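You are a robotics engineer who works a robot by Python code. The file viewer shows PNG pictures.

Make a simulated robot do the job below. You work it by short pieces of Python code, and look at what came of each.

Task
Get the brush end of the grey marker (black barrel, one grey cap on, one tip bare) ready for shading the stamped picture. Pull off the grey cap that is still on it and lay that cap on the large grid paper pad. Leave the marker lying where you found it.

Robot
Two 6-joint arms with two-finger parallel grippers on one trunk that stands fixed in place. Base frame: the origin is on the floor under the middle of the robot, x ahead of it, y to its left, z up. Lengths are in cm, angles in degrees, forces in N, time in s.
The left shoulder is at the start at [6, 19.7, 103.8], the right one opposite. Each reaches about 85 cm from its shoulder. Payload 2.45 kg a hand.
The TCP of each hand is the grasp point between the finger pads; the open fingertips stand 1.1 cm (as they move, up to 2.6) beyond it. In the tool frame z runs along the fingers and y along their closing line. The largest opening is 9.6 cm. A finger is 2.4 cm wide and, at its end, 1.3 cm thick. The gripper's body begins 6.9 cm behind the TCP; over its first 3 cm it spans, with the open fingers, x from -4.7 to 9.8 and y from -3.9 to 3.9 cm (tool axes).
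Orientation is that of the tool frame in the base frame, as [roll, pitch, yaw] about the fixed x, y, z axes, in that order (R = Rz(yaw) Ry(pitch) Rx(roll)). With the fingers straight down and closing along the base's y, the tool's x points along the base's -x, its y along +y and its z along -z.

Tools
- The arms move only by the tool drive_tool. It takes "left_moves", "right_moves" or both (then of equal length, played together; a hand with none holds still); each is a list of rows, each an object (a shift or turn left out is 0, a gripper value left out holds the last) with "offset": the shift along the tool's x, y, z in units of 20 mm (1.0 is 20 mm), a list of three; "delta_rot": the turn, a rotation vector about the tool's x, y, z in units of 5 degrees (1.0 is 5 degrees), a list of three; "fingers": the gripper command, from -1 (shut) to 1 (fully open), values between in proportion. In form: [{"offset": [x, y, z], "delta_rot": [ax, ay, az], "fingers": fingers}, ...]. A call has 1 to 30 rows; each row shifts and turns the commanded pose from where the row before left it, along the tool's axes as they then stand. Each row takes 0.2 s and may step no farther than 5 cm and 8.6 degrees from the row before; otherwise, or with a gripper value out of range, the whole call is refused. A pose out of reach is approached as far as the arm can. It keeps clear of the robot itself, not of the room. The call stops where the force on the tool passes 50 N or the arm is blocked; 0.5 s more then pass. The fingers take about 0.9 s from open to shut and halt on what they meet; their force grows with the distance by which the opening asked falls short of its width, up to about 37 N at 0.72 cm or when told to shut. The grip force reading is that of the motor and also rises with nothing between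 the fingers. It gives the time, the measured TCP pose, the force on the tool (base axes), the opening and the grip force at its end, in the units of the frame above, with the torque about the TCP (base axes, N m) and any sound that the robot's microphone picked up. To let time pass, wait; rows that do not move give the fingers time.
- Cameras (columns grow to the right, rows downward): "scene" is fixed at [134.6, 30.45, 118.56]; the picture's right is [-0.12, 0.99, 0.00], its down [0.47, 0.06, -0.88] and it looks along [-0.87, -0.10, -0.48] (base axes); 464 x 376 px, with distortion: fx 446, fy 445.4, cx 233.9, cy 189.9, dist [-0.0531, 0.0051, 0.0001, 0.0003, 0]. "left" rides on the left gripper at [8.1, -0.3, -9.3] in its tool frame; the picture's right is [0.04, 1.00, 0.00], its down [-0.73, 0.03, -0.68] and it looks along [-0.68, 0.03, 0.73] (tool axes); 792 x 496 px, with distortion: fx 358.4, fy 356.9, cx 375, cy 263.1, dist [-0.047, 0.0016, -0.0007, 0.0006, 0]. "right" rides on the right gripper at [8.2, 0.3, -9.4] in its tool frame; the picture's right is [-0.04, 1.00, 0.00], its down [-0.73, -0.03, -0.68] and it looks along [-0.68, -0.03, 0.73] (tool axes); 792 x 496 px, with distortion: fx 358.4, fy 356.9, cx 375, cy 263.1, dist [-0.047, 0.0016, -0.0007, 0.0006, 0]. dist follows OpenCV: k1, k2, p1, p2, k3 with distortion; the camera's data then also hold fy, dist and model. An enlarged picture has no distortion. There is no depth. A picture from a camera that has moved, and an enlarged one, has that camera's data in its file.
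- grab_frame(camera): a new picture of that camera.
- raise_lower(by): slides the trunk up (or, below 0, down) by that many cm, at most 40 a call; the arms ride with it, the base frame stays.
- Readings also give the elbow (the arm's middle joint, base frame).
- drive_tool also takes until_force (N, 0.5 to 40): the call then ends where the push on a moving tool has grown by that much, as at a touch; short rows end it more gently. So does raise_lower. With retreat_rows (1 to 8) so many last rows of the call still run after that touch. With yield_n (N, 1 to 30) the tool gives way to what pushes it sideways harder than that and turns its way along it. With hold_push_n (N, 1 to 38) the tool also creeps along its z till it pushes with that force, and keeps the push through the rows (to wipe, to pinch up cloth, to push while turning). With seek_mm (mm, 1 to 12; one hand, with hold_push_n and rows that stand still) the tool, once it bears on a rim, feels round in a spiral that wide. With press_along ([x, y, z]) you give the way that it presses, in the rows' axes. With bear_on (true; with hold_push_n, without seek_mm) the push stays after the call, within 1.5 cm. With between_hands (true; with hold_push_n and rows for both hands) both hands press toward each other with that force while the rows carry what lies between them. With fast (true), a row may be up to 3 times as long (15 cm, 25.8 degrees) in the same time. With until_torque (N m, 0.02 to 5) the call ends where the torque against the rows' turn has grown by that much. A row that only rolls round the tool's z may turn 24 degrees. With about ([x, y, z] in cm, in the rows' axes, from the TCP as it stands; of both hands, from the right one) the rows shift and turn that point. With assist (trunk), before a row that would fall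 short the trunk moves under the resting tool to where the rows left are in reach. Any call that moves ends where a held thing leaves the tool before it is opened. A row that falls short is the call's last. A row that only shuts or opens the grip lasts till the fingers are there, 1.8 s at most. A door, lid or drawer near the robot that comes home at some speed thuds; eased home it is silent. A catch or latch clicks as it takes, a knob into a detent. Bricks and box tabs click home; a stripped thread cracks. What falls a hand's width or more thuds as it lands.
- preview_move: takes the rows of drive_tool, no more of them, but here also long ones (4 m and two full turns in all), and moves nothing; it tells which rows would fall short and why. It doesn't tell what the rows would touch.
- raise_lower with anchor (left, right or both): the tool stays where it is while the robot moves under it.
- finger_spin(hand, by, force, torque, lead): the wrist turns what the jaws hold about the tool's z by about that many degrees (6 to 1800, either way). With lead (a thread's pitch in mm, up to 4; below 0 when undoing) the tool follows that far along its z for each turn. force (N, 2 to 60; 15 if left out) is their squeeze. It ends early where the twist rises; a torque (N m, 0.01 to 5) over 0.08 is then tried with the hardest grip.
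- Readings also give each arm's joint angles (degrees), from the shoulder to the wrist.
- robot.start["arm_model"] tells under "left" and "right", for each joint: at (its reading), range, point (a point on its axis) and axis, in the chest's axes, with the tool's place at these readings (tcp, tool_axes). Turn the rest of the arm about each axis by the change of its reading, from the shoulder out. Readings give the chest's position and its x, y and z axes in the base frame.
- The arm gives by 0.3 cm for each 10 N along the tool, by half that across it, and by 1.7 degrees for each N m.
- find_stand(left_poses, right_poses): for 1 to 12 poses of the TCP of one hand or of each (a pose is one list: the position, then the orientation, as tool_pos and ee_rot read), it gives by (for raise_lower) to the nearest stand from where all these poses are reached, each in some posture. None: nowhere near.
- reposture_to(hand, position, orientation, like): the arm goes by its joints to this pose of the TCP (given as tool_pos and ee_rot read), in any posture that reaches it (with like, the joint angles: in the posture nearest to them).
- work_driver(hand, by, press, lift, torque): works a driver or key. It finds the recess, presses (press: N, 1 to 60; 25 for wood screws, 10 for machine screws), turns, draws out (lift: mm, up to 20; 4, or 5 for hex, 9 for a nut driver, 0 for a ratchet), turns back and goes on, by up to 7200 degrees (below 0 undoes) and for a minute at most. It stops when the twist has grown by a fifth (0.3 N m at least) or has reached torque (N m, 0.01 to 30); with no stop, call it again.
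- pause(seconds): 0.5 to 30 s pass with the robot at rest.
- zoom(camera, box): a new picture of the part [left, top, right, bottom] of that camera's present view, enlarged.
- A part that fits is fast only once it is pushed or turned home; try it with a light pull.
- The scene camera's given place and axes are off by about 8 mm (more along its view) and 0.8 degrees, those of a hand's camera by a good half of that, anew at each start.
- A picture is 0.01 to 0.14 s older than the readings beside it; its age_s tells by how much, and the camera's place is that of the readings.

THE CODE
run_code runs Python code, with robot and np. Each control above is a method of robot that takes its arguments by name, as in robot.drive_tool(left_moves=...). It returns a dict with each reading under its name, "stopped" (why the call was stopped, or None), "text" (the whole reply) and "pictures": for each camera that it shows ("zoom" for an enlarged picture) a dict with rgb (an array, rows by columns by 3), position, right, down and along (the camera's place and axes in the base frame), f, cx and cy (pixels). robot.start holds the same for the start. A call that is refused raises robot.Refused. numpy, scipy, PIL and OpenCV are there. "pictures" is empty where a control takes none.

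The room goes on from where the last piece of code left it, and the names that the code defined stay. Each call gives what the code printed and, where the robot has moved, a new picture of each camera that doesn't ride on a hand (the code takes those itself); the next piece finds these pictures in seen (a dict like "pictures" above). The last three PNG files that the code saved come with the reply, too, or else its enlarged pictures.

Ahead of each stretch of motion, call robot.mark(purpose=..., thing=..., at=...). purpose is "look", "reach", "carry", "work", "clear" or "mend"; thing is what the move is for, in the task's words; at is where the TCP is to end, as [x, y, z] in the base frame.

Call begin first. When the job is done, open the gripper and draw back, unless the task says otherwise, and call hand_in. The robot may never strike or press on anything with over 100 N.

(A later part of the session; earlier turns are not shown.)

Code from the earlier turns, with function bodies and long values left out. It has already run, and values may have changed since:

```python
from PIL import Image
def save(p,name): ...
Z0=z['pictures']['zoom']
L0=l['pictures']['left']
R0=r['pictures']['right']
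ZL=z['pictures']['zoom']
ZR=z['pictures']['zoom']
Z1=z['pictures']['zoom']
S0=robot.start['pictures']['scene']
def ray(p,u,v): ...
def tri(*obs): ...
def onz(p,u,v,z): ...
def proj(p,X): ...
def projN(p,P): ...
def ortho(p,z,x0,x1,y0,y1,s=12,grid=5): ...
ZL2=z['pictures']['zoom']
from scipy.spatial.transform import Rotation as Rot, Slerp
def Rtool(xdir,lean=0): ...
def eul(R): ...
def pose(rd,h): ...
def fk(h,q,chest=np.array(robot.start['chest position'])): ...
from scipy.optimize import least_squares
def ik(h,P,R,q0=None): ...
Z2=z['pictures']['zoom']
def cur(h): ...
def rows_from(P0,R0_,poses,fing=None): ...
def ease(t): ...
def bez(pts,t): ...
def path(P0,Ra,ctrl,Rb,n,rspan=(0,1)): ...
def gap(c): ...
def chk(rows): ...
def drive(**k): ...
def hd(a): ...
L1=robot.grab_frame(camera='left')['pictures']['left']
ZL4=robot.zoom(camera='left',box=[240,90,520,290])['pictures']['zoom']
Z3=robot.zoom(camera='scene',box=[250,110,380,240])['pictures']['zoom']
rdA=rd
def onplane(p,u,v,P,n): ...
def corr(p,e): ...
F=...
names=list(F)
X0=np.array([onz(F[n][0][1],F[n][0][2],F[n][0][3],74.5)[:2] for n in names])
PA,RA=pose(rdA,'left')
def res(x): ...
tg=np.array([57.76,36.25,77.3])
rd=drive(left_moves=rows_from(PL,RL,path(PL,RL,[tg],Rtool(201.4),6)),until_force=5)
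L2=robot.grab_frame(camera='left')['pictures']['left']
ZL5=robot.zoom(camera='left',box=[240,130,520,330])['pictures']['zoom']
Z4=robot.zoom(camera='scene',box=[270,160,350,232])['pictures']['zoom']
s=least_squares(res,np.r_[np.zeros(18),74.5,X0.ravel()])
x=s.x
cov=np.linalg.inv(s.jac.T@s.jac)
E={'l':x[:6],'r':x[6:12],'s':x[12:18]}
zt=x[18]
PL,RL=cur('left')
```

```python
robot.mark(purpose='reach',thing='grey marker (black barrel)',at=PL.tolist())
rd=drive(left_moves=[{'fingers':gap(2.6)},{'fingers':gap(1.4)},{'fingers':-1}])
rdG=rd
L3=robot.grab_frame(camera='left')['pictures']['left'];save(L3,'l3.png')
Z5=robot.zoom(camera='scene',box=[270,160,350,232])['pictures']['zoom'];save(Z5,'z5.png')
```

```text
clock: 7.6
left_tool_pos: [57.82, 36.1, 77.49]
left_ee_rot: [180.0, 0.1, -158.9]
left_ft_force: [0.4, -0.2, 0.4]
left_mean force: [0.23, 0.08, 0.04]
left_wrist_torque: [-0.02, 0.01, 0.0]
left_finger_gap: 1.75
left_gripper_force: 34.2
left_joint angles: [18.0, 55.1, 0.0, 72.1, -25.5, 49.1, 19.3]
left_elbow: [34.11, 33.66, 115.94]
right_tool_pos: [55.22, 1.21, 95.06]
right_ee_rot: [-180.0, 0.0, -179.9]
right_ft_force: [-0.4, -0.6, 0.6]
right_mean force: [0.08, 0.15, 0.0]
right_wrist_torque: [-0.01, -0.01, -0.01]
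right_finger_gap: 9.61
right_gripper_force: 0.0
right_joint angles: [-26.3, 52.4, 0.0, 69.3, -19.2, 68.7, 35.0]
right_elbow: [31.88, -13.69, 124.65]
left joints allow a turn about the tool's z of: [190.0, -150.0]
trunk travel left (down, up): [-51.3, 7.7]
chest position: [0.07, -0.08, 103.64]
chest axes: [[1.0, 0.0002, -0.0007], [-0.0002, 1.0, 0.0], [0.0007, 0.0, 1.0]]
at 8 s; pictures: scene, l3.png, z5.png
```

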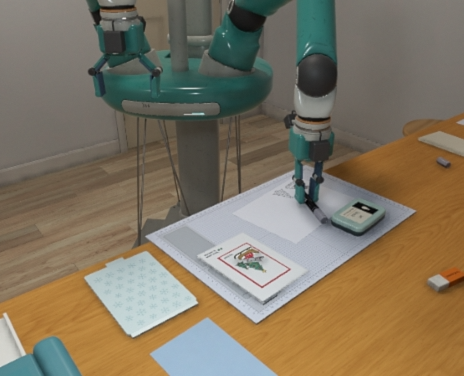

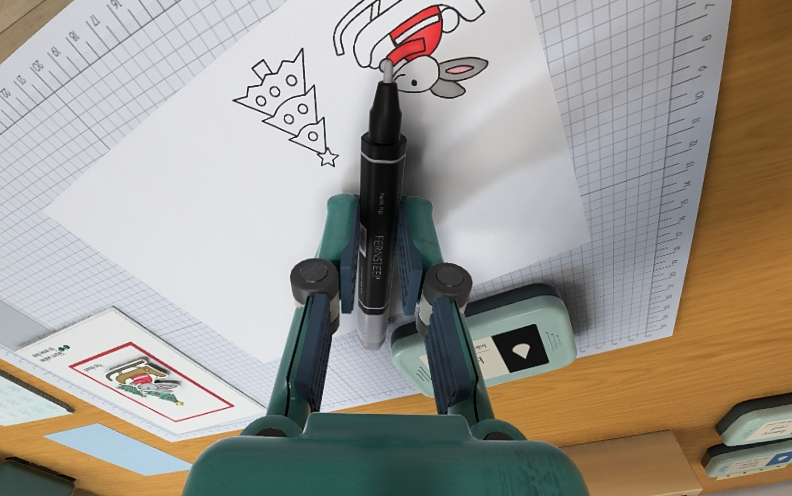

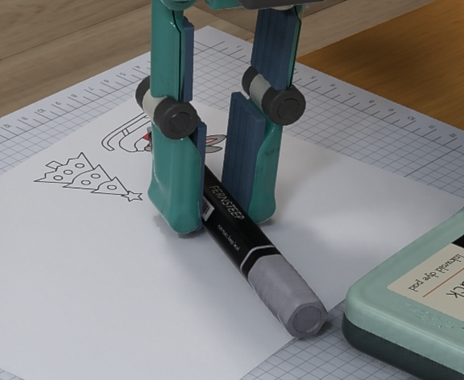

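```python
PG,RG=pose(rdG,'left')
PL,RL=cur('left');PR,RR=cur('right')
md=-100;RLh=Rtool(md+180);RRh=Rtool(md,28)
PLh=np.array([57.8,29.0,84.5])
Ctip=PLh+RLh@np.array([-7.0,0,2.2+.15])
PRg=Ctip-2.55*RRh[:,2];PRpre=PRg-4.0*RRh[:,2]
n=22
lp=path(PL,RL,[PL+[0,0,6],PL+[0,-2,7],PLh],RLh,n,rspan=(0.12,1))
rp=path(PR,RR,[np.array([55.5,10,95]),PRpre-4*RRh[:,2],PRpre],RRh,n)
lr=rows_from(PL,RL,lp);rr=rows_from(PR,RR,rp,[gap(9.6+(4.0-9.6)*min(1,(i+1)/12)) for i in range(n)])
print(chk(lr),chk(rr),PRpre,PRg)
pv=robot.preview_move(left_moves=lr,right_moves=rr)['text'];print(pv)
if 'every row is in reach' in pv:
    robot.mark(purpose='carry',thing='grey marker, its grey cap toward the right hand',at=PLh.tolist())
    rd=drive(left_moves=lr,right_moves=rr);rdH=rd
    L4=robot.grab_frame(camera='left')['pictures']['left'];save(L4,'l4.png')
    R4=robot.grab_frame(camera='right')['pictures']['right'];save(R4,'r4.png')
    Z6=robot.zoom(camera='scene',box=[195,105,315,205])['pictures']['zoom'];save(Z6,'z6.png')
```

```text
(np.float64(0.62), np.float64(7.81)) (np.float64(1.24), np.float64(4.76)) [56.05048788 19.07802374 87.93330673] [56.37657941 20.92738068 84.40151636]
every row is in reach
clock: 12.5
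left_tool_pos: [57.86, 28.91, 84.28]
left_ee_rot: [-179.9, -0.1, 80.1]
left_ft_force: [0.2, 0.1, 0.1]
left_wrist_torque: [0.01, -0.03, -0.02]
left_finger_gap: 1.75
left_gripper_force: 34.7
left_joint angles: [8.5, 47.9, 0.0, 78.2, -25.1, 53.7, -93.3]
left_elbow: [33.15, 30.26, 120.98]
right_tool_pos: [56.1, 19.15, 87.9]
right_ee_rot: [180.0, 28.1, -100.0]
right_ft_force: [0.6, 0.2, 0.1]
right_wrist_torque: [-0.01, -0.03, 0.0]
right_finger_gap: 4.06
right_gripper_force: 0.0
right_joint angles: [-30.2, 66.5, 0.0, 64.9, 6.6, 40.9, -55.4]
right_elbow: [34.03, -7.74, 118.83]
left joints allow a turn about the tool's z of: [80.0, -260.0]
right joints allow a turn about the tool's z of: [220.0, -110.0]
trunk travel left (down, up): [-51.3, 7.7]
chest position: [0.09, -0.07, 103.64]
chest axes: [[1.0, 0.0, -0.0009], [0.0, 1.0, -0.0001], [0.0009, 0.0001, 1.0]]
at 12 s; pictures: scene, l4.png, r4.png, z6.png
```

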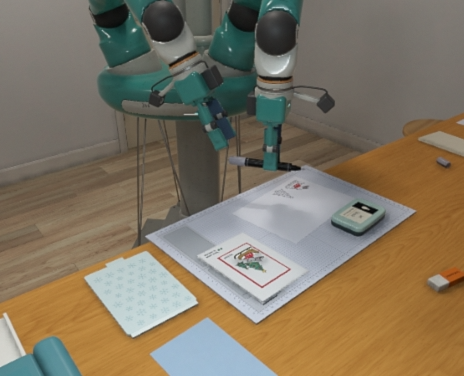

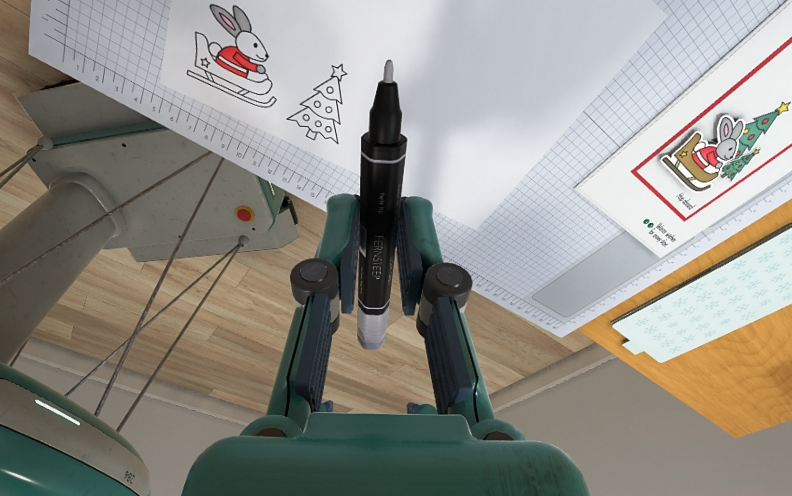

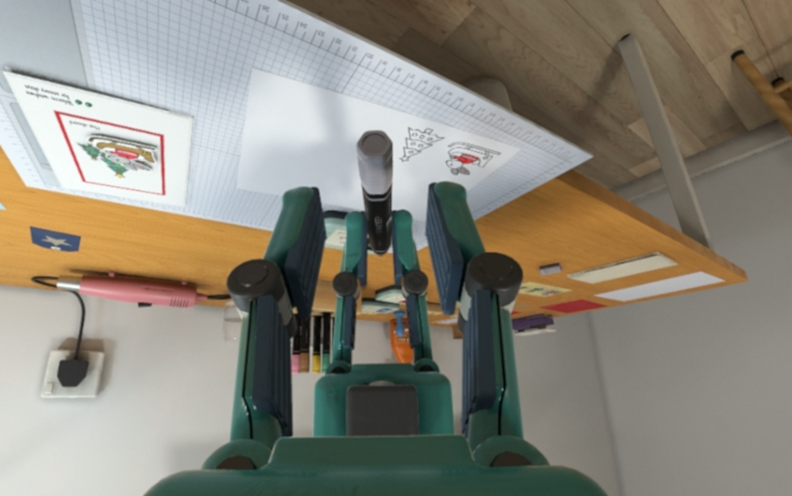

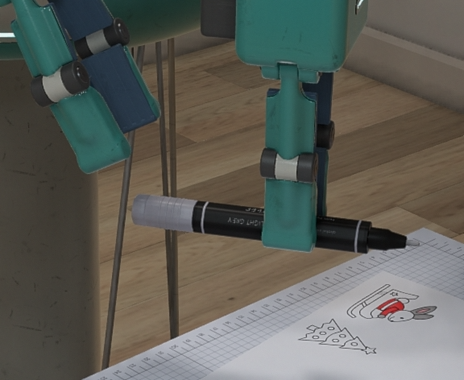

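```python
Z7=robot.zoom(camera='scene',box=[205,120,285,180])['pictures']['zoom']
Image.fromarray(Z7['rgb']).resize((464*2,380*2),Image.LANCZOS).save('z7.png')
ZR2=robot.zoom(camera='right',box=[270,110,480,290])['pictures']['zoom'];save(ZR2,'zr2.png')
PL,RL=cur('left');PR,RR=cur('right')
q=corr(Z6,E['s'])
for nme,(u,v) in dict(capend=(133,209),joint=(195,216),front=(368,237),tip=(421,243)).items():
    X=onplane(q,u,v,PL,RL[:,1]);print(nme,(RL.T@(X-PL)).round(2),(RR.T@(X-PR)).round(2))
print(RL[:,1],RR[:,1])
for nme,(u,v) in dict(lf1=(262,246),lf2=(315,251)).items():
    X=onplane(q,u,v,PL+1.8*RL[:,1],RL[:,1]);print(nme,(RL.T@(X-PL)).round(2))
```

```text
capend [-8.35 -0.    2.29] [ 1.4  -0.05  5.96]
joint [-5.07 -0.    2.27] [-1.5  -0.04  7.49]
front [ 3.75 -0.    2.3 ] [-9.27 -0.03 11.66]
tip [ 6.36 -0.    2.29] [-11.59  -0.02  12.87]
[ 0.98510835 -0.17192584 -0.00174533] [-9.84807753e-01  1.73648178e-01  1.11022302e-16]
lf1 [-1.18  1.8   2.6 ]
lf2 [1.47 1.8  2.52]
at 12 s; pictures: z7.png, zr2.png
```

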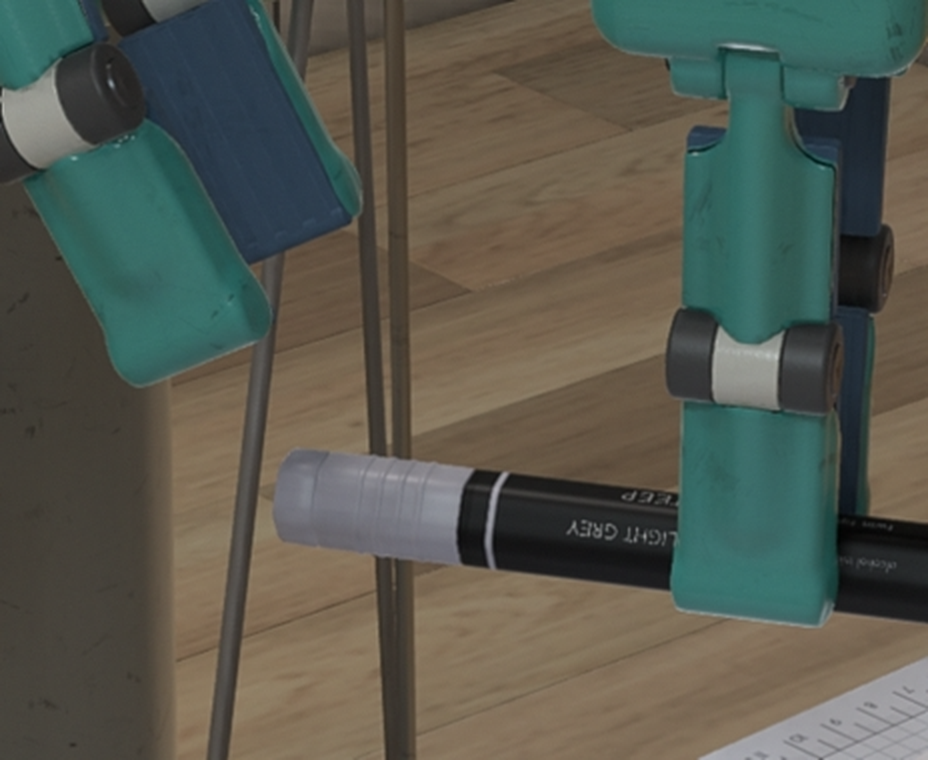

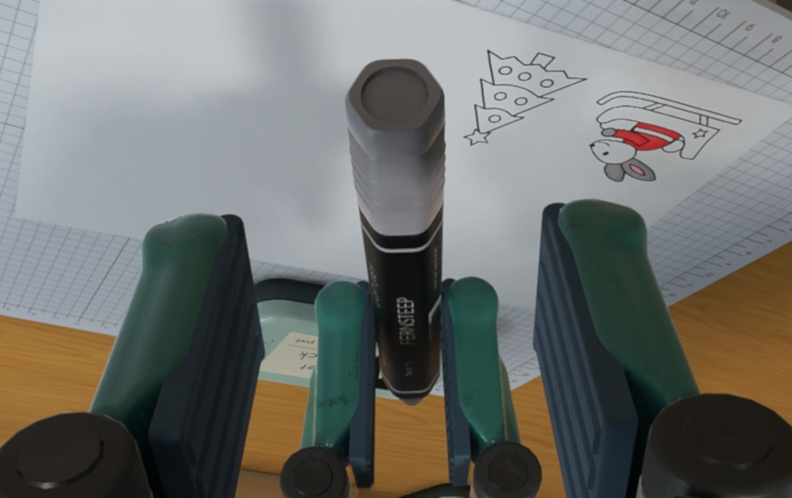

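```python
q=corr(Z7,E['s'])
for nme,(u,v) in dict(low=(249/2,264/2),high=(353/2,219/2)).items():
    X=onplane(q,u,v,PR+2.03*RR[:,1],RR[:,1]);print(nme,(RR.T@(X-PR)).round(2),(RL.T@(X-PL)).round(2))
for nme,(u,v) in dict(jt=(476/2,468/2),jb=(464/2,565/2),et=(296/2,449/2),eb=(284/2,541/2)).items():
    X=onplane(q,u,v,PL,RL[:,1]);print(nme,(RR.T@(X-PR)).round(2),(RL.T@(X-PL)).round(2))
# right camera
for e in (np.zeros(6),E['r']):
    c=corr(ZR2,e)
    for (a_,b_,w) in (((243,219),(544,208),4.06),((264,357),(533,346),4.06),((345,103),(445,98),1.75)):
        (o,d1),(o,d2)=ray(c,*a_),ray(c,*b_)
        a=d1/(d1@RR[:,2]);b=d2/(d2@RR[:,2]);k=w/((b-a)@RR[:,1]);m=o+k*(a+b)/2;print((RR.T@(m-PR)).round(2))
    print('capend',RR.T@(tri((c,395,93),(q,287/2,495/2))[0]-PR))
```

```text
low [0.87 2.03 2.62] [-9.44 -2.09 -0.91]
high [-1.21  2.03  2.59] [-7.62 -2.09 -1.92]
jt [-2.05 -0.04  6.77] [-4.93 -0.    1.38]
jb [-1.04 -0.04  8.26] [-5.12 -0.    3.17]
et [ 0.7  -0.05  5.34] [-8.02 -0.    1.41]
eb [ 1.7  -0.05  6.75] [-8.24 -0.    3.12]
[ 1.36 -0.07  2.33]
[-0.99 -0.1   2.3 ]
[ 0.78 -0.07  7.11]
capend [ 1.32237109 -0.01703443  6.06165361]
[1.05 0.13 2.65]
[-1.29  0.11  2.61]
[0.46 0.13 7.43]
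capend [1.27285225 0.13125755 6.04274926]
at 12 s; pictures: none, as the robot has not moved
```

```python
tg=PR+RR@np.array([0.11,0.0,4.28])
robot.mark(purpose='reach',thing='grey cap on the marker',at=tg.tolist())
rd=drive(right_moves=rows_from(PR,RR,path(PR,RR,[tg],RR,5),[gap(g) for g in (4.0,4.0,3.6,3.2,3.0)]),until_force=5)
Z8=robot.zoom(camera='scene',box=[205,120,285,180])['pictures']['zoom']
Image.fromarray(Z8['rgb']).resize((464*2,380*2),Image.LANCZOS).save('z8.png')
ZR3=robot.zoom(camera='right',box=[270,130,480,310])['pictures']['zoom'];save(ZR3,'zr3.png')
ZL6=robot.zoom(camera='left',box=[300,280,450,400])['pictures']['zoom'];save(ZL6,'zl6.png')
```

```text
clock: 15.4
left_tool_pos: [57.86, 28.92, 84.31]
left_ee_rot: [-179.8, -0.2, 80.1]
left_ft_force: [-0.4, -0.1, -0.9]
left_wrist_torque: [-0.01, 0.02, -0.03]
left_finger_gap: 1.75
left_gripper_force: 34.6
left_joint angles: [8.5, 47.9, 0.0, 78.2, -25.1, 53.7, -93.3]
left_elbow: [33.15, 30.26, 120.98]
right_tool_pos: [56.26, 20.89, 84.35]
right_ee_rot: [-179.9, 28.0, -99.9]
right_ft_force: [0.8, -0.3, -0.6]
right_wrist_torque: [0.0, 0.02, -0.02]
right_finger_gap: 2.9
right_gripper_force: 0.0
right_joint angles: [-30.6, 72.5, 0.0, 60.6, 6.5, 39.1, -55.1]
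right_elbow: [34.29, -6.17, 115.72]
right joints allow a turn about the tool's z of: [220.0, -110.0]
trunk travel left (down, up): [-51.3, 7.7]
chest position: [0.08, -0.08, 103.64]
chest axes: [[1.0, 0.0, -0.0008], [0.0, 1.0, 0.0], [0.0008, 0.0, 1.0]]
at 15 s; pictures: scene, z8.png, zr3.png, zl6.png
```

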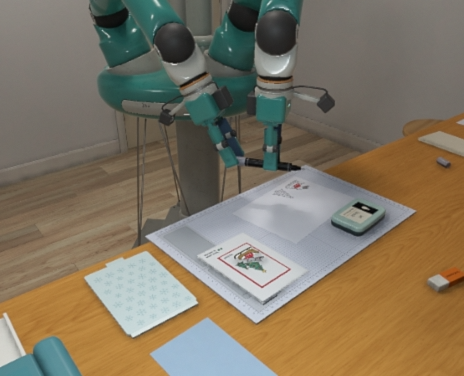

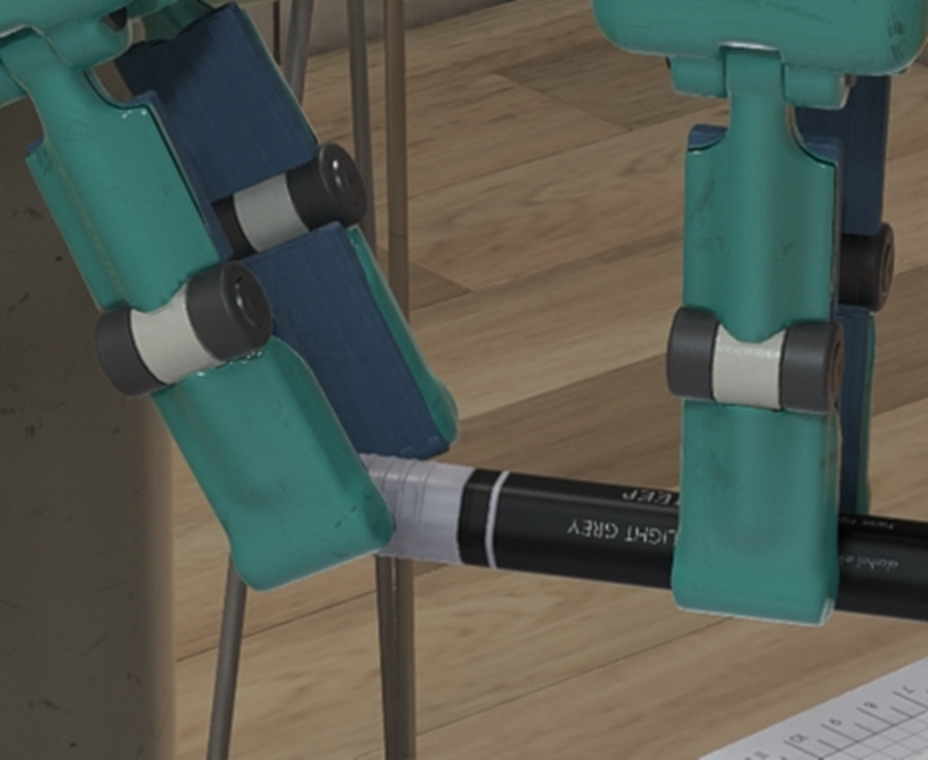

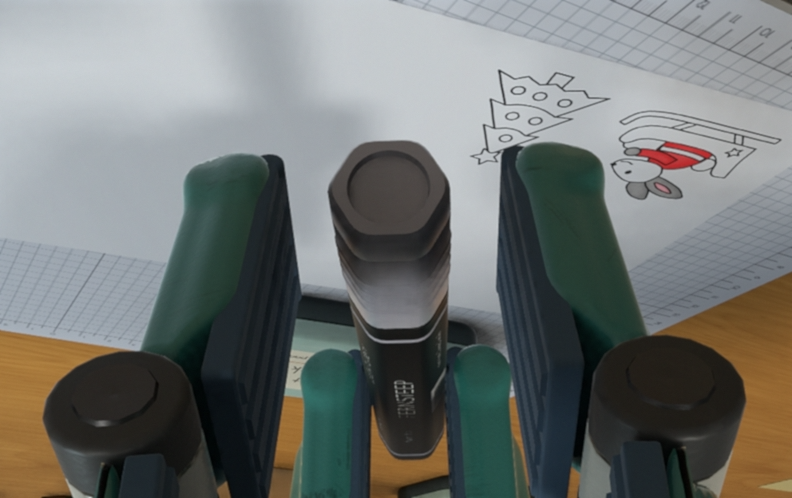

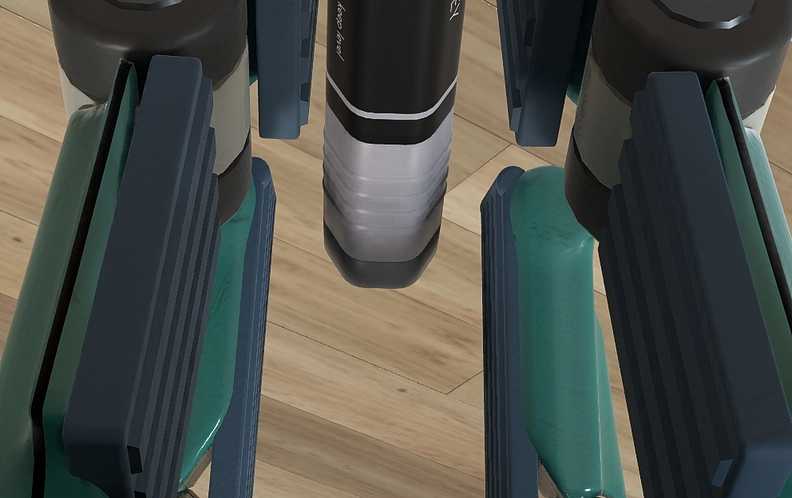

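```python
PR,RR=cur('right')
robot.mark(purpose='reach',thing='grey cap on the marker',at=PR.tolist())
rd=drive(right_moves=[{'fingers':gap(1.5)},{'fingers':-1}])
if 1.3<rd['right_finger_gap']<2.1 and not rd['stopped']:
    PL,RL=cur('left');PR,RR=cur('right');ax=-RL[:,0]
    ds=[0.15,0.4,0.7,1.05,1.45,1.9,2.4,2.95,3.5,4.0,4.3]
    robot.mark(purpose='work',thing='grey cap: pull it off the marker',at=(PR+ds[-1]*ax).tolist())
    rd=drive(right_moves=rows_from(PR,RR,[(PR+d*ax,RR) for d in ds]))
Z9=robot.zoom(camera='scene',box=[195,110,315,200])['pictures']['zoom']
Image.fromarray(Z9['rgb']).resize((464*2,380*2),Image.LANCZOS).save('z9.png')
ZR4=robot.zoom(camera='right',box=[270,130,480,310])['pictures']['zoom'];save(ZR4,'zr4.png')
L5=robot.grab_frame(camera='left')['pictures']['left'];save(L5,'l5.png')
```

```text
clock: 16.8
left_tool_pos: [57.84, 28.91, 84.27]
left_ee_rot: [-179.7, -0.3, 80.0]
left_ft_force: [-0.7, 0.4, -0.3]
left_mean force: [-0.47, 0.1, -0.62]
left_wrist_torque: [0.04, 0.0, -0.07]
left_finger_gap: 1.75
left_gripper_force: 34.1
left_joint angles: [8.4, 47.9, 0.0, 78.2, -25.2, 53.7, -93.3]
left_elbow: [32.8, 30.44, 121.12]
right_tool_pos: [56.25, 20.85, 84.35]
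right_ee_rot: [-179.9, 28.2, -99.8]
right_ft_force: [0.0, -0.2, 0.1]
right_mean force: [0.51, -0.05, 0.34]
right_wrist_torque: [0.04, -0.02, -0.02]
right_finger_gap: 1.74
right_gripper_force: 32.5
right_joint angles: [-30.5, 72.4, 0.0, 60.8, 6.6, 38.9, -55.3]
right_elbow: [34.6, -6.36, 115.79]
right joints allow a turn about the tool's z of: [220.0, -110.0]
trunk travel left (down, up): [-51.3, 7.7]
chest position: [0.08, -0.08, 103.64]
chest axes: [[1.0, 0.0, -0.0008], [0.0, 1.0, 0.0], [0.0008, 0.0, 1.0]]
clock: 19.3
left_tool_pos: [57.86, 28.91, 84.31]
left_ee_rot: [-179.8, -0.1, 80.2]
left_ft_force: [0.5, -0.2, -0.4]
left_wrist_torque: [0.02, 0.02, 0.02]
left_finger_gap: 1.73
left_gripper_force: 34.2
left_joint angles: [8.5, 47.9, 0.0, 78.2, -25.1, 53.7, -93.3]
left_elbow: [32.69, 30.29, 121.01]
right_tool_pos: [55.6, 16.65, 84.29]
right_ee_rot: [-179.9, 28.2, -99.8]
right_ft_force: [0.5, -0.2, -0.9]
right_wrist_torque: [-0.05, -0.04, 0.02]
right_finger_gap: 1.74
right_gripper_force: 31.8
right_joint angles: [-27.2, 66.2, 0.0, 72.5, 8.3, 33.9, -60.2]
right_elbow: [34.53, -9.74, 118.6]
right joints allow a turn about the tool's z of: [230.0, -110.0]
trunk travel left (down, up): [-51.3, 7.7]
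chest position: [0.07, -0.09, 103.64]
chest axes: [[1.0, 0.0, -0.0008], [0.0, 1.0, 0.0001], [0.0008, -0.0001, 1.0]]
heard: pop
at 19 s; pictures: scene, z9.png, zr4.png, l5.png
```

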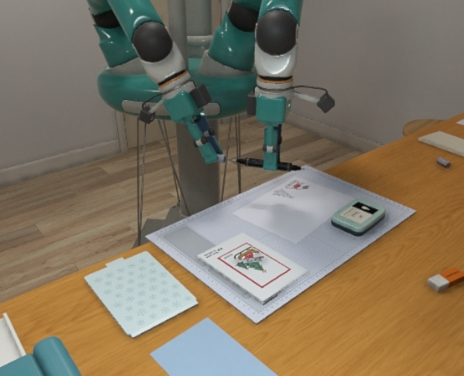

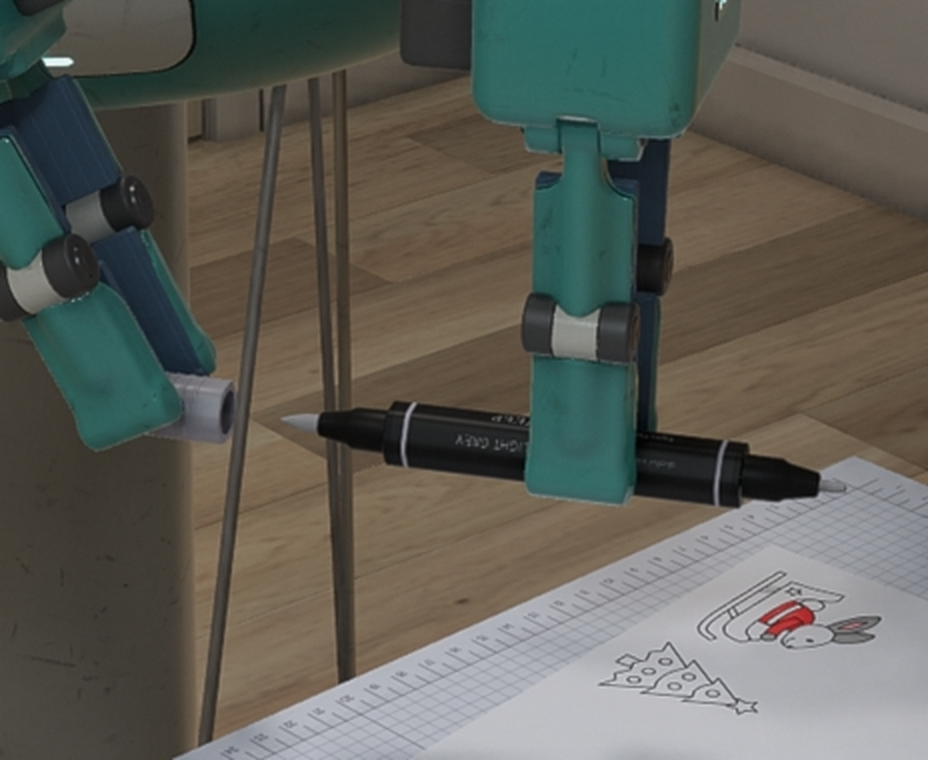

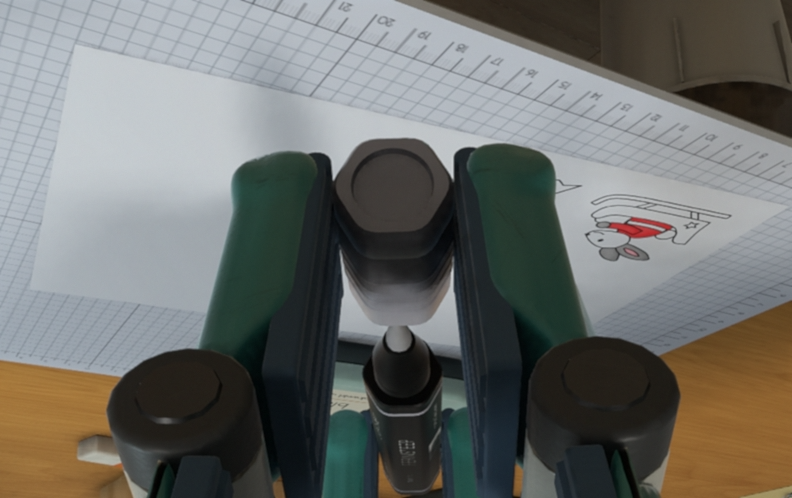

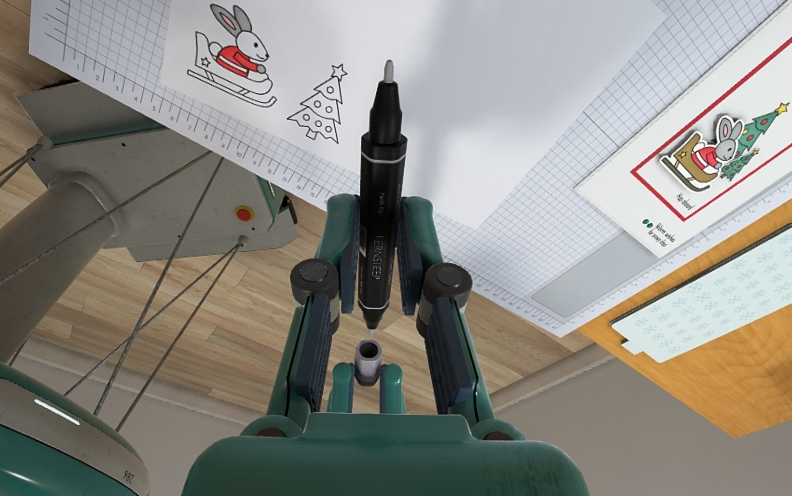

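```python
PL,RL=cur('left');PR,RR=cur('right')
RRp=Rtool(222,28.1)
PRp=np.array([66.7,19.4,0])-2.45*RRp[:,2];PRp[2]=77.55
n=22
lp=path(PL,RL,[np.array([57.85,35,84.5]),PG+[0,0,7],PG+[0,0,1.2]],RG,n,rspan=(0,0.9))
rp=path(PR,RR,[np.array([60,16,84]),PRp+[0,0,5],PRp+[0,0,0.9]],RRp,n,rspan=(0,0.9))
lr=rows_from(PL,RL,lp);rr=rows_from(PR,RR,rp)
print(chk(lr),chk(rr),PRp,ik('right',PRp,RRp))
print([round(float(np.linalg.norm(a[0]+a[1]@[-8,0,2.3]-b[0]-b[1]@[-1.46,0,3.22])),1) for a,b in zip(lp,rp)])
pv=robot.preview_move(left_moves=lr,right_moves=rr)['text'];print(pv)
if 'every row is in reach' in pv:
    robot.mark(purpose='carry',thing='grey cap to the grid paper pad (marker back over its place)',at=PRp.tolist())
    rd=drive(left_moves=lr,right_moves=rr)
    L6=robot.grab_frame(camera='left')['pictures']['left'];save(L6,'l6.png')
    R6=robot.grab_frame(camera='right')['pictures']['right'];save(R6,'r6.png')
    Z10=robot.zoom(camera='scene',box=[165,180,255,255])['pictures']['zoom'];Image.fromarray(Z10['rgb']).resize((464*2,380*2),Image.LANCZOS).save('z10.png')
```

```text
(np.float64(0.62), np.float64(7.62)) (np.float64(0.79), np.float64(2.41)) [65.8424264  18.62783726 77.55      ] (array([-27.6,  89.8,   0. ,  35.6, -16. ,  37.5,  -6.8]), 0.0)
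[2.1, 2.7, 3.3, 4.0, 4.9, 5.7, 6.7, 7.7, 8.8, 9.8, 10.9, 12.0, 13.1, 14.2, 15.2, 16.1, 16.9, 17.7, 18.3, 18.7, 18.7, 18.7]
right hand would fall short: row 16, 17, 18, 19, 20 (row 16: the arm would meet the robot's body; short by 0.6 cm and 2.0 degrees; no clear posture reaches the last pose from here; it does with the tool turned by [10.0, -11.0, 0.0] degrees about the base axes; with assist the robot looks for a place from which the rows are in reach)
at 19 s; pictures: scene
```

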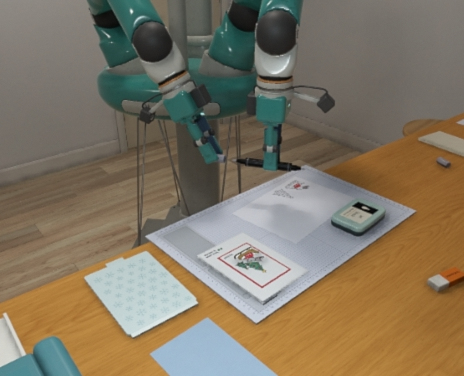

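```python
print([ik('right',*rp[i])[0][[0,1,3]].tolist() for i in (12,13,14,15,16,21)])
pl=lambda P,R:list(map(float,P))+list(map(float,eul(R)))
print(robot.find_stand(left_poses=[pl(PG,RG)],right_poses=[pl(PRp-[0,0,.4],RRp)])['text'])
for hdg in (200,214,222,235):
  for c in ((66.7,19.4),(66.0,18.8)):
    R_=Rtool(hdg,28.1);P_=np.array([*c,0])-2.45*R_[:,2];P_[2]=77.3
    print(hdg,c,ik('right',P_,R_)[0],robot.preview_move(right_moves=rows_from(PR,RR,[(P_,R_)]))['text'][:140])
for dz in (6,8,10,12): print(dz,ik('right',PRp+[0,0,dz],RRp),ik('left',PG+[0,0,dz],RG))
```

```text
[[-27.4, 78.7, 50.2], [-27.5, 80.3, 47.7], [-27.6, 81.8, 45.3], [-27.8, 83.3, 43.1], [-27.9, 84.6, 41.2], [-27.9, 88.6, 36.5]]
by: None
200 (66.7, 19.4) [-31.6  92.1   0.   33.7 -33.6  40.7  30.2] right hand would fall short: row 1 (row 1: the arm would meet the robot's body; short by 5.4 cm and 26.0 degrees; no clear posture reaches t
200 (66.0, 18.8) [-31.5  88.6   0.   41.7 -36.7  37.   34.1] right hand would fall short: row 1 (row 1: the arm would meet the robot's body; short by 4.7 cm and 24.0 degrees; no clear posture reaches t
214 (66.7, 19.4) [-29.   89.9   0.   37.  -23.5  36.6   7.9] right hand would fall short: row 1 (row 1: the arm would meet the robot's body; short by 3.8 cm and 14.0 degrees; no clear posture reaches t
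214 (66.0, 18.8) [-28.9  86.7   0.   44.1 -25.7  33.   10.5] right hand would fall short: row 1 (row 1: the arm would meet the robot's body; short by 2.8 cm and 11.0 degrees; no clear posture reaches t
222 (66.7, 19.4) [-27.5  90.2   0.   35.4 -16.   37.4  -6.9] right hand would fall short: row 1 (row 1: the arm would meet the robot's body; short by 2.6 cm and 8.0 degrees; no clear posture reaches th
222 (66.0, 18.8) [-27.3  86.8   0.   42.8 -17.6  33.5  -5.1] right hand would fall short: row 1 (row 1: the arm would meet the robot's body; short by 1.5 cm and 5.0 degrees; no clear posture reaches th
235 (66.7, 19.4) [-25.3  94.1   0.   25.   -4.9  45.3 -29.6] right hand would fall short: row 1 (row 1: the arm would meet the robot's body; short by 1.5 cm and 3.0 degrees; no clear posture reaches th
235 (66.0, 18.8) [-25.1  89.1   0.   36.   -5.4  39.4 -29. ] every row is in reach
6 (array([-29.3,  83. ,   0. ,  38.8, -15.5,  41.4,  -6.1]), 0.0) (array([ 16. ,  49.2,   0. ,  72.1, -23.7,  55.2,  18.2]), 0.0)
8 (array([-29.9,  81.2,   0. ,  38.8, -15.2,  43.3,  -6.2]), 0.0) (array([ 15.3,  47.4,   0. ,  71.8, -23.1,  57.5,  17.8]), 0.0)
10 (array([-30.5,  79.7,   0. ,  38.1, -14.9,  45.5,  -6.3]), 0.0) (array([ 14.6,  45.8,   0. ,  71.1, -22.6,  59.9,  17.4]), 0.0)
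12 (array([-31. ,  78.5,   0. ,  36.9, -14.5,  48. ,  -6.5]), 0.0) (array([ 13.9,  44.2,   0. ,  70.1, -22.1,  62.4,  17. ]), 0.0)
at 19 s; pictures: scene
```

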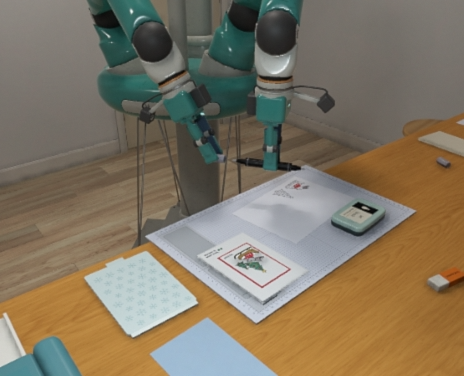

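```python
RRp=Rtool(236,28.1)
PRp=np.array([66.0,18.8,0])-2.45*RRp[:,2];PRp[2]=77.55
rp=path(PR,RR,[np.array([60,16,84]),PRp+[0,0,5],PRp+[0,0,0.9]],RRp,n,rspan=(0,0.9))
rr=rows_from(PR,RR,rp)
print(chk(lr),chk(rr),PRp,ik('right',PRp,RRp))
pv=robot.preview_move(left_moves=rows_from(PL,RL,lp+[lp[-1]]),right_moves=rows_from(PR,RR,rp+[(PRp-[0,0,.5],RRp)]))['text'];print(pv)
if 'every row is in reach' in pv:
    robot.mark(purpose='carry',thing='grey cap to the grid paper pad (marker back over its place)',at=PRp.tolist())
    rd=drive(left_moves=lr,right_moves=rr)
    L6=robot.grab_frame(camera='left')['pictures']['left'];save(L6,'l6.png')
    R6=robot.grab_frame(camera='right')['pictures']['right'];save(R6,'r6.png')
    Z10=robot.zoom(camera='scene',box=[165,180,255,255])['pictures']['zoom'];Image.fromarray(Z10['rgb']).resize((464*2,380*2),Image.LANCZOS).save('z10.png')
```

```text
(np.float64(0.62), np.float64(7.62)) (np.float64(0.75), np.float64(1.52)) [65.35470307 17.84330796 77.55      ] (array([-25. ,  89.1,   0. ,  35.4,  -4.7,  40.2, -30.6]), 0.0)
right hand would fall short: row 23 (row 23: the arm would meet the robot's body; short by 0.5 cm and 0.0 degrees; the last pose is in reach with the trunk moved by -5.0 cm; with assist the robot looks for a place from which the rows are in reach)
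at 19 s; pictures: scene
```

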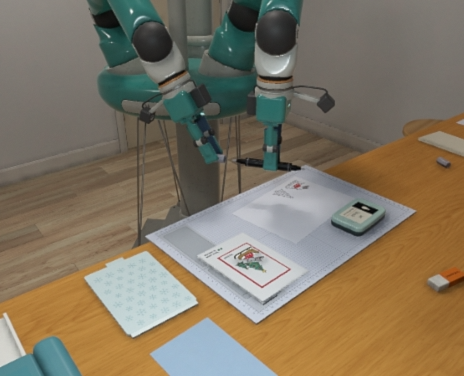

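```python
for hdg,ln in ((236,28.1),(241,28.1),(246,28.1),(241,30)):
  for c in ((66.0,18.8),(66.2,18.2),(65.8,18.3),(66.6,17.6)):
    R_=Rtool(hdg,ln);P_=np.array([*c,0])-2.45*R_[:,2];P_[2]=76.7
    print(hdg,ln,c,round((c[0]-60)*.669+(c[1]-18.5)*.743,1),ik('right',P_,R_)[0][[0,1,3]],robot.preview_move(right_moves=rows_from(PR,RR,[(P_+[0,0,3],R_),(P_,R_)]))['text'][:110])
```

```text
236 28.1 (66.0, 18.8) 4.2 [-24.7  90.3  34.4] right hand would fall short: row 2 (row 2: the arm would meet the robot's body; short by 0.9 cm and 0.0 degree
236 28.1 (66.2, 18.2) 3.9 [-24.1  89.7  35.4] every row is in reach
236 28.1 (65.8, 18.3) 3.7 [-24.4  88.5  38.2] every row is in reach
236 28.1 (66.6, 17.6) 3.7 [-23.5  89.8  34.7] every row is in reach
241 28.1 (66.0, 18.8) 4.2 [-23.9  92.7  28.5] right hand would fall short: row 2 (row 2: the arm would meet the robot's body; short by 0.9 cm and 0.0 degree
241 28.1 (66.2, 18.2) 3.9 [-23.4  92.   29.8] every row is in reach
241 28.1 (65.8, 18.3) 3.7 [-23.6  90.4  33.3] every row is in reach
241 28.1 (66.6, 17.6) 3.7 [-22.7  92.3  28.6] every row is in reach
246 28.1 (66.0, 18.8) 4.2 [-23.2  99.5  13.1] right hand would fall short: row 2 (row 2: the arm would meet the robot's body; short by 2.4 cm and 0.0 degree
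246 28.1 (66.2, 18.2) 3.9 [-22.6  97.2  17.8] every row is in reach
246 28.1 (65.8, 18.3) 3.7 [-22.9  93.7  25.5] every row is in reach
246 28.1 (66.6, 17.6) 3.7 [-22.   99.1  13.1] every row is in reach
241 30 (66.0, 18.8) 4.2 [-23.4  90.1  34.8] every row is in reach
241 30 (66.2, 18.2) 3.9 [-22.9  89.5  35.6] every row is in reach
241 30 (65.8, 18.3) 3.7 [-23.1  88.4  38.4] every row is in reach
241 30 (66.6, 17.6) 3.7 [-22.2  89.7  34.8] every row is in reach
at 19 s; pictures: scene
```

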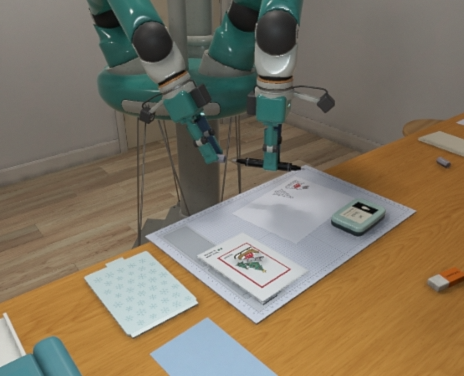

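```python
RRp=Rtool(238,28.1)
PRp=np.array([66.6,18.2,0])-2.45*RRp[:,2];PRp[2]=77.55
rp=path(PR,RR,[np.array([60,16,84]),PRp+[0,0,5],PRp+[0,0,0.9]],RRp,n,rspan=(0,0.9))
rr=rows_from(PR,RR,rp)
print(chk(lr),chk(rr),PRp,ik('right',PRp,RRp))
pv=robot.preview_move(left_moves=rows_from(PL,RL,lp+[lp[-1]]),right_moves=rows_from(PR,RR,rp+[(PRp-[0,0,.7],RRp)]))['text'];print(pv)
if 'every row is in reach' in pv:
    robot.mark(purpose='carry',thing='grey cap to the grid paper pad (marker back over its place)',at=PRp.tolist())
    rd=drive(left_moves=lr,right_moves=rr)
    L6=robot.grab_frame(camera='left')['pictures']['left'];save(L6,'l6.png')
    R6=robot.grab_frame(camera='right')['pictures']['right'];save(R6,'r6.png')
    Z10=robot.zoom(camera='scene',box=[165,180,255,255])['pictures']['zoom'];Image.fromarray(Z10['rgb']).resize((464*2,380*2),Image.LANCZOS).save('z10.png')
```

```text
(np.float64(0.62), np.float64(7.62)) (np.float64(0.79), np.float64(1.4)) [65.98848424 17.22137021 77.55      ] (array([-23.9,  90.9,   0. ,  30.6,  -2.9,  43.6, -34.8]), 0.0)
every row is in reach
clock: 24.0
left_tool_pos: [57.79, 36.26, 78.62]
left_ee_rot: [-179.8, 0.4, -158.9]
left_ft_force: [-0.3, 0.9, -0.8]
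left_wrist_torque: [0.0, 0.0, 0.0]
left_finger_gap: 1.73
left_gripper_force: 34.5
left_joint angles: [17.8, 53.5, 0.0, 72.6, -25.0, 49.9, 18.8]
left_elbow: [33.93, 34.13, 116.92]
right_tool_pos: [65.98, 17.19, 78.44]
right_ee_rot: [179.7, 28.0, -122.3]
right_ft_force: [-0.5, -1.0, -0.5]
right_wrist_torque: [-0.02, -0.02, -0.01]
right_finger_gap: 1.74
right_gripper_force: 32.4
right_joint angles: [-24.2, 88.6, 0.0, 33.4, -2.9, 43.2, -34.3]
right_elbow: [36.8, -5.84, 105.99]
left joints allow a turn about the tool's z of: [190.0, -150.0]
right joints allow a turn about the tool's z of: [200.0, -140.0]
trunk travel left (down, up): [-51.3, 7.7]
chest position: [0.07, -0.07, 103.62]
chest axes: [[1.0, 0.0, -0.0012], [0.0, 1.0, -0.0002], [0.0012, 0.0002, 1.0]]
at 24 s; pictures: scene, l6.png, r6.png, z10.png
```

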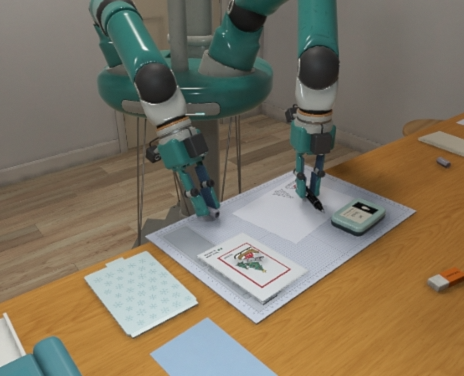

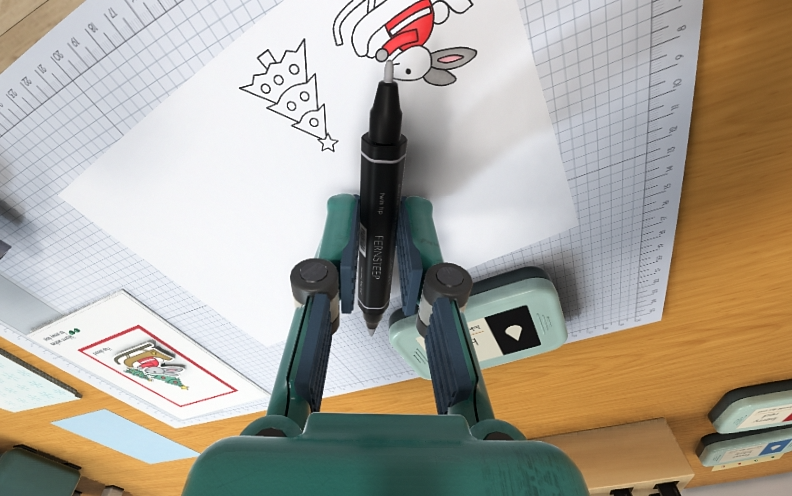

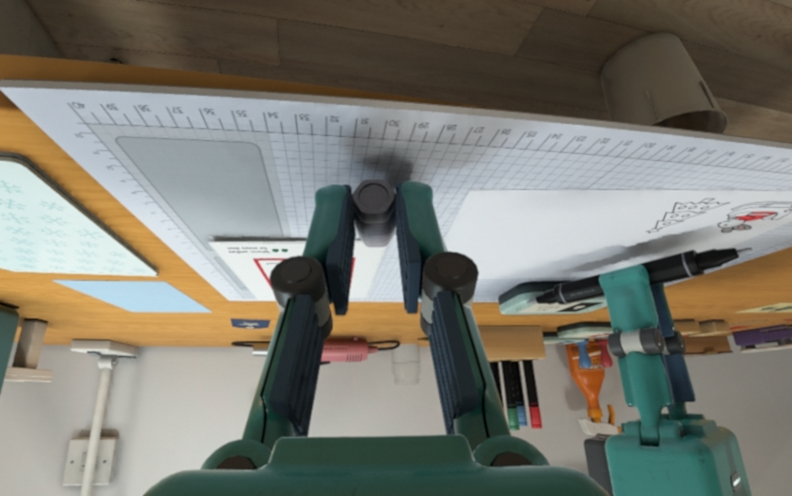

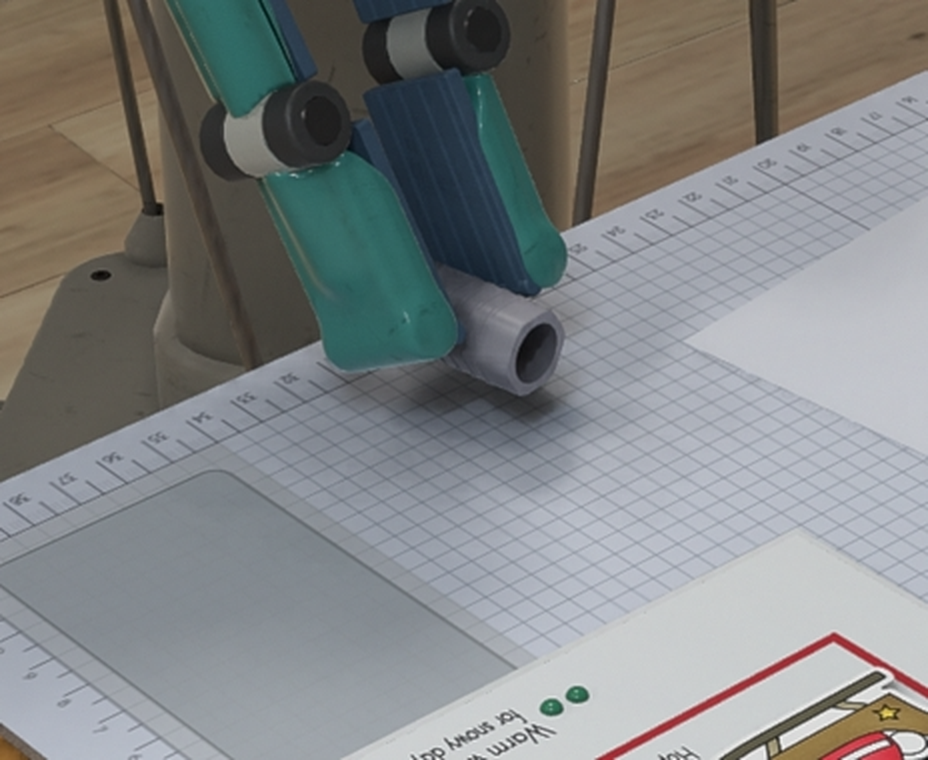

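```python
PR,RR=cur('right')
robot.mark(purpose='carry',thing='grey cap onto the large grid paper pad',at=PRp.tolist())
ds=[0.3,0.55,0.72,0.84,0.95,1.05,1.15,1.25,1.35,1.45,1.55]
rd=drive(right_moves=rows_from(PR,RR,[(PR-[0,0,d],RR) for d in ds]),until_force=2.5)
Z11=robot.zoom(camera='scene',box=[165,180,255,255])['pictures']['zoom'];Image.fromarray(Z11['rgb']).resize((464*2,380*2),Image.LANCZOS).save('z11.png')
ZR5=robot.zoom(camera='right',box=[270,110,480,290])['pictures']['zoom'];save(ZR5,'zr5.png')
```

```text
clock: 26.5
left_tool_pos: [57.77, 36.23, 78.67]
left_ee_rot: [-179.8, 0.4, -158.9]
left_ft_force: [0.9, -0.2, -0.2]
left_wrist_torque: [0.03, -0.01, 0.02]
left_finger_gap: 1.73
left_gripper_force: 34.2
left_joint angles: [17.7, 53.5, 0.0, 72.7, -25.0, 49.9, 18.7]
left_elbow: [33.46, 34.06, 116.81]
right_tool_pos: [65.83, 17.06, 77.19]
right_ee_rot: [179.8, 28.0, -122.4]
right_ft_force: [0.2, 0.3, 1.3]
right_wrist_torque: [0.05, -0.06, -0.03]
right_finger_gap: 1.74
right_gripper_force: 32.0
right_joint angles: [-23.8, 90.0, 0.0, 32.7, -2.8, 42.4, -34.8]
right_elbow: [36.46, -6.16, 104.79]
right joints allow a turn about the tool's z of: [200.0, -130.0]
trunk travel left (down, up): [-51.3, 7.7]
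chest position: [0.03, -0.09, 103.62]
chest axes: [[1.0, 0.0, -0.0008], [0.0, 1.0, 0.0], [0.0008, 0.0, 1.0]]
stopped in row 10 (right hand): the force on the tool changed by as much as was asked; the commanded pose now lies on the row's line, as far along as the tool got
at 26 s; pictures: scene, z11.png, zr5.png
```

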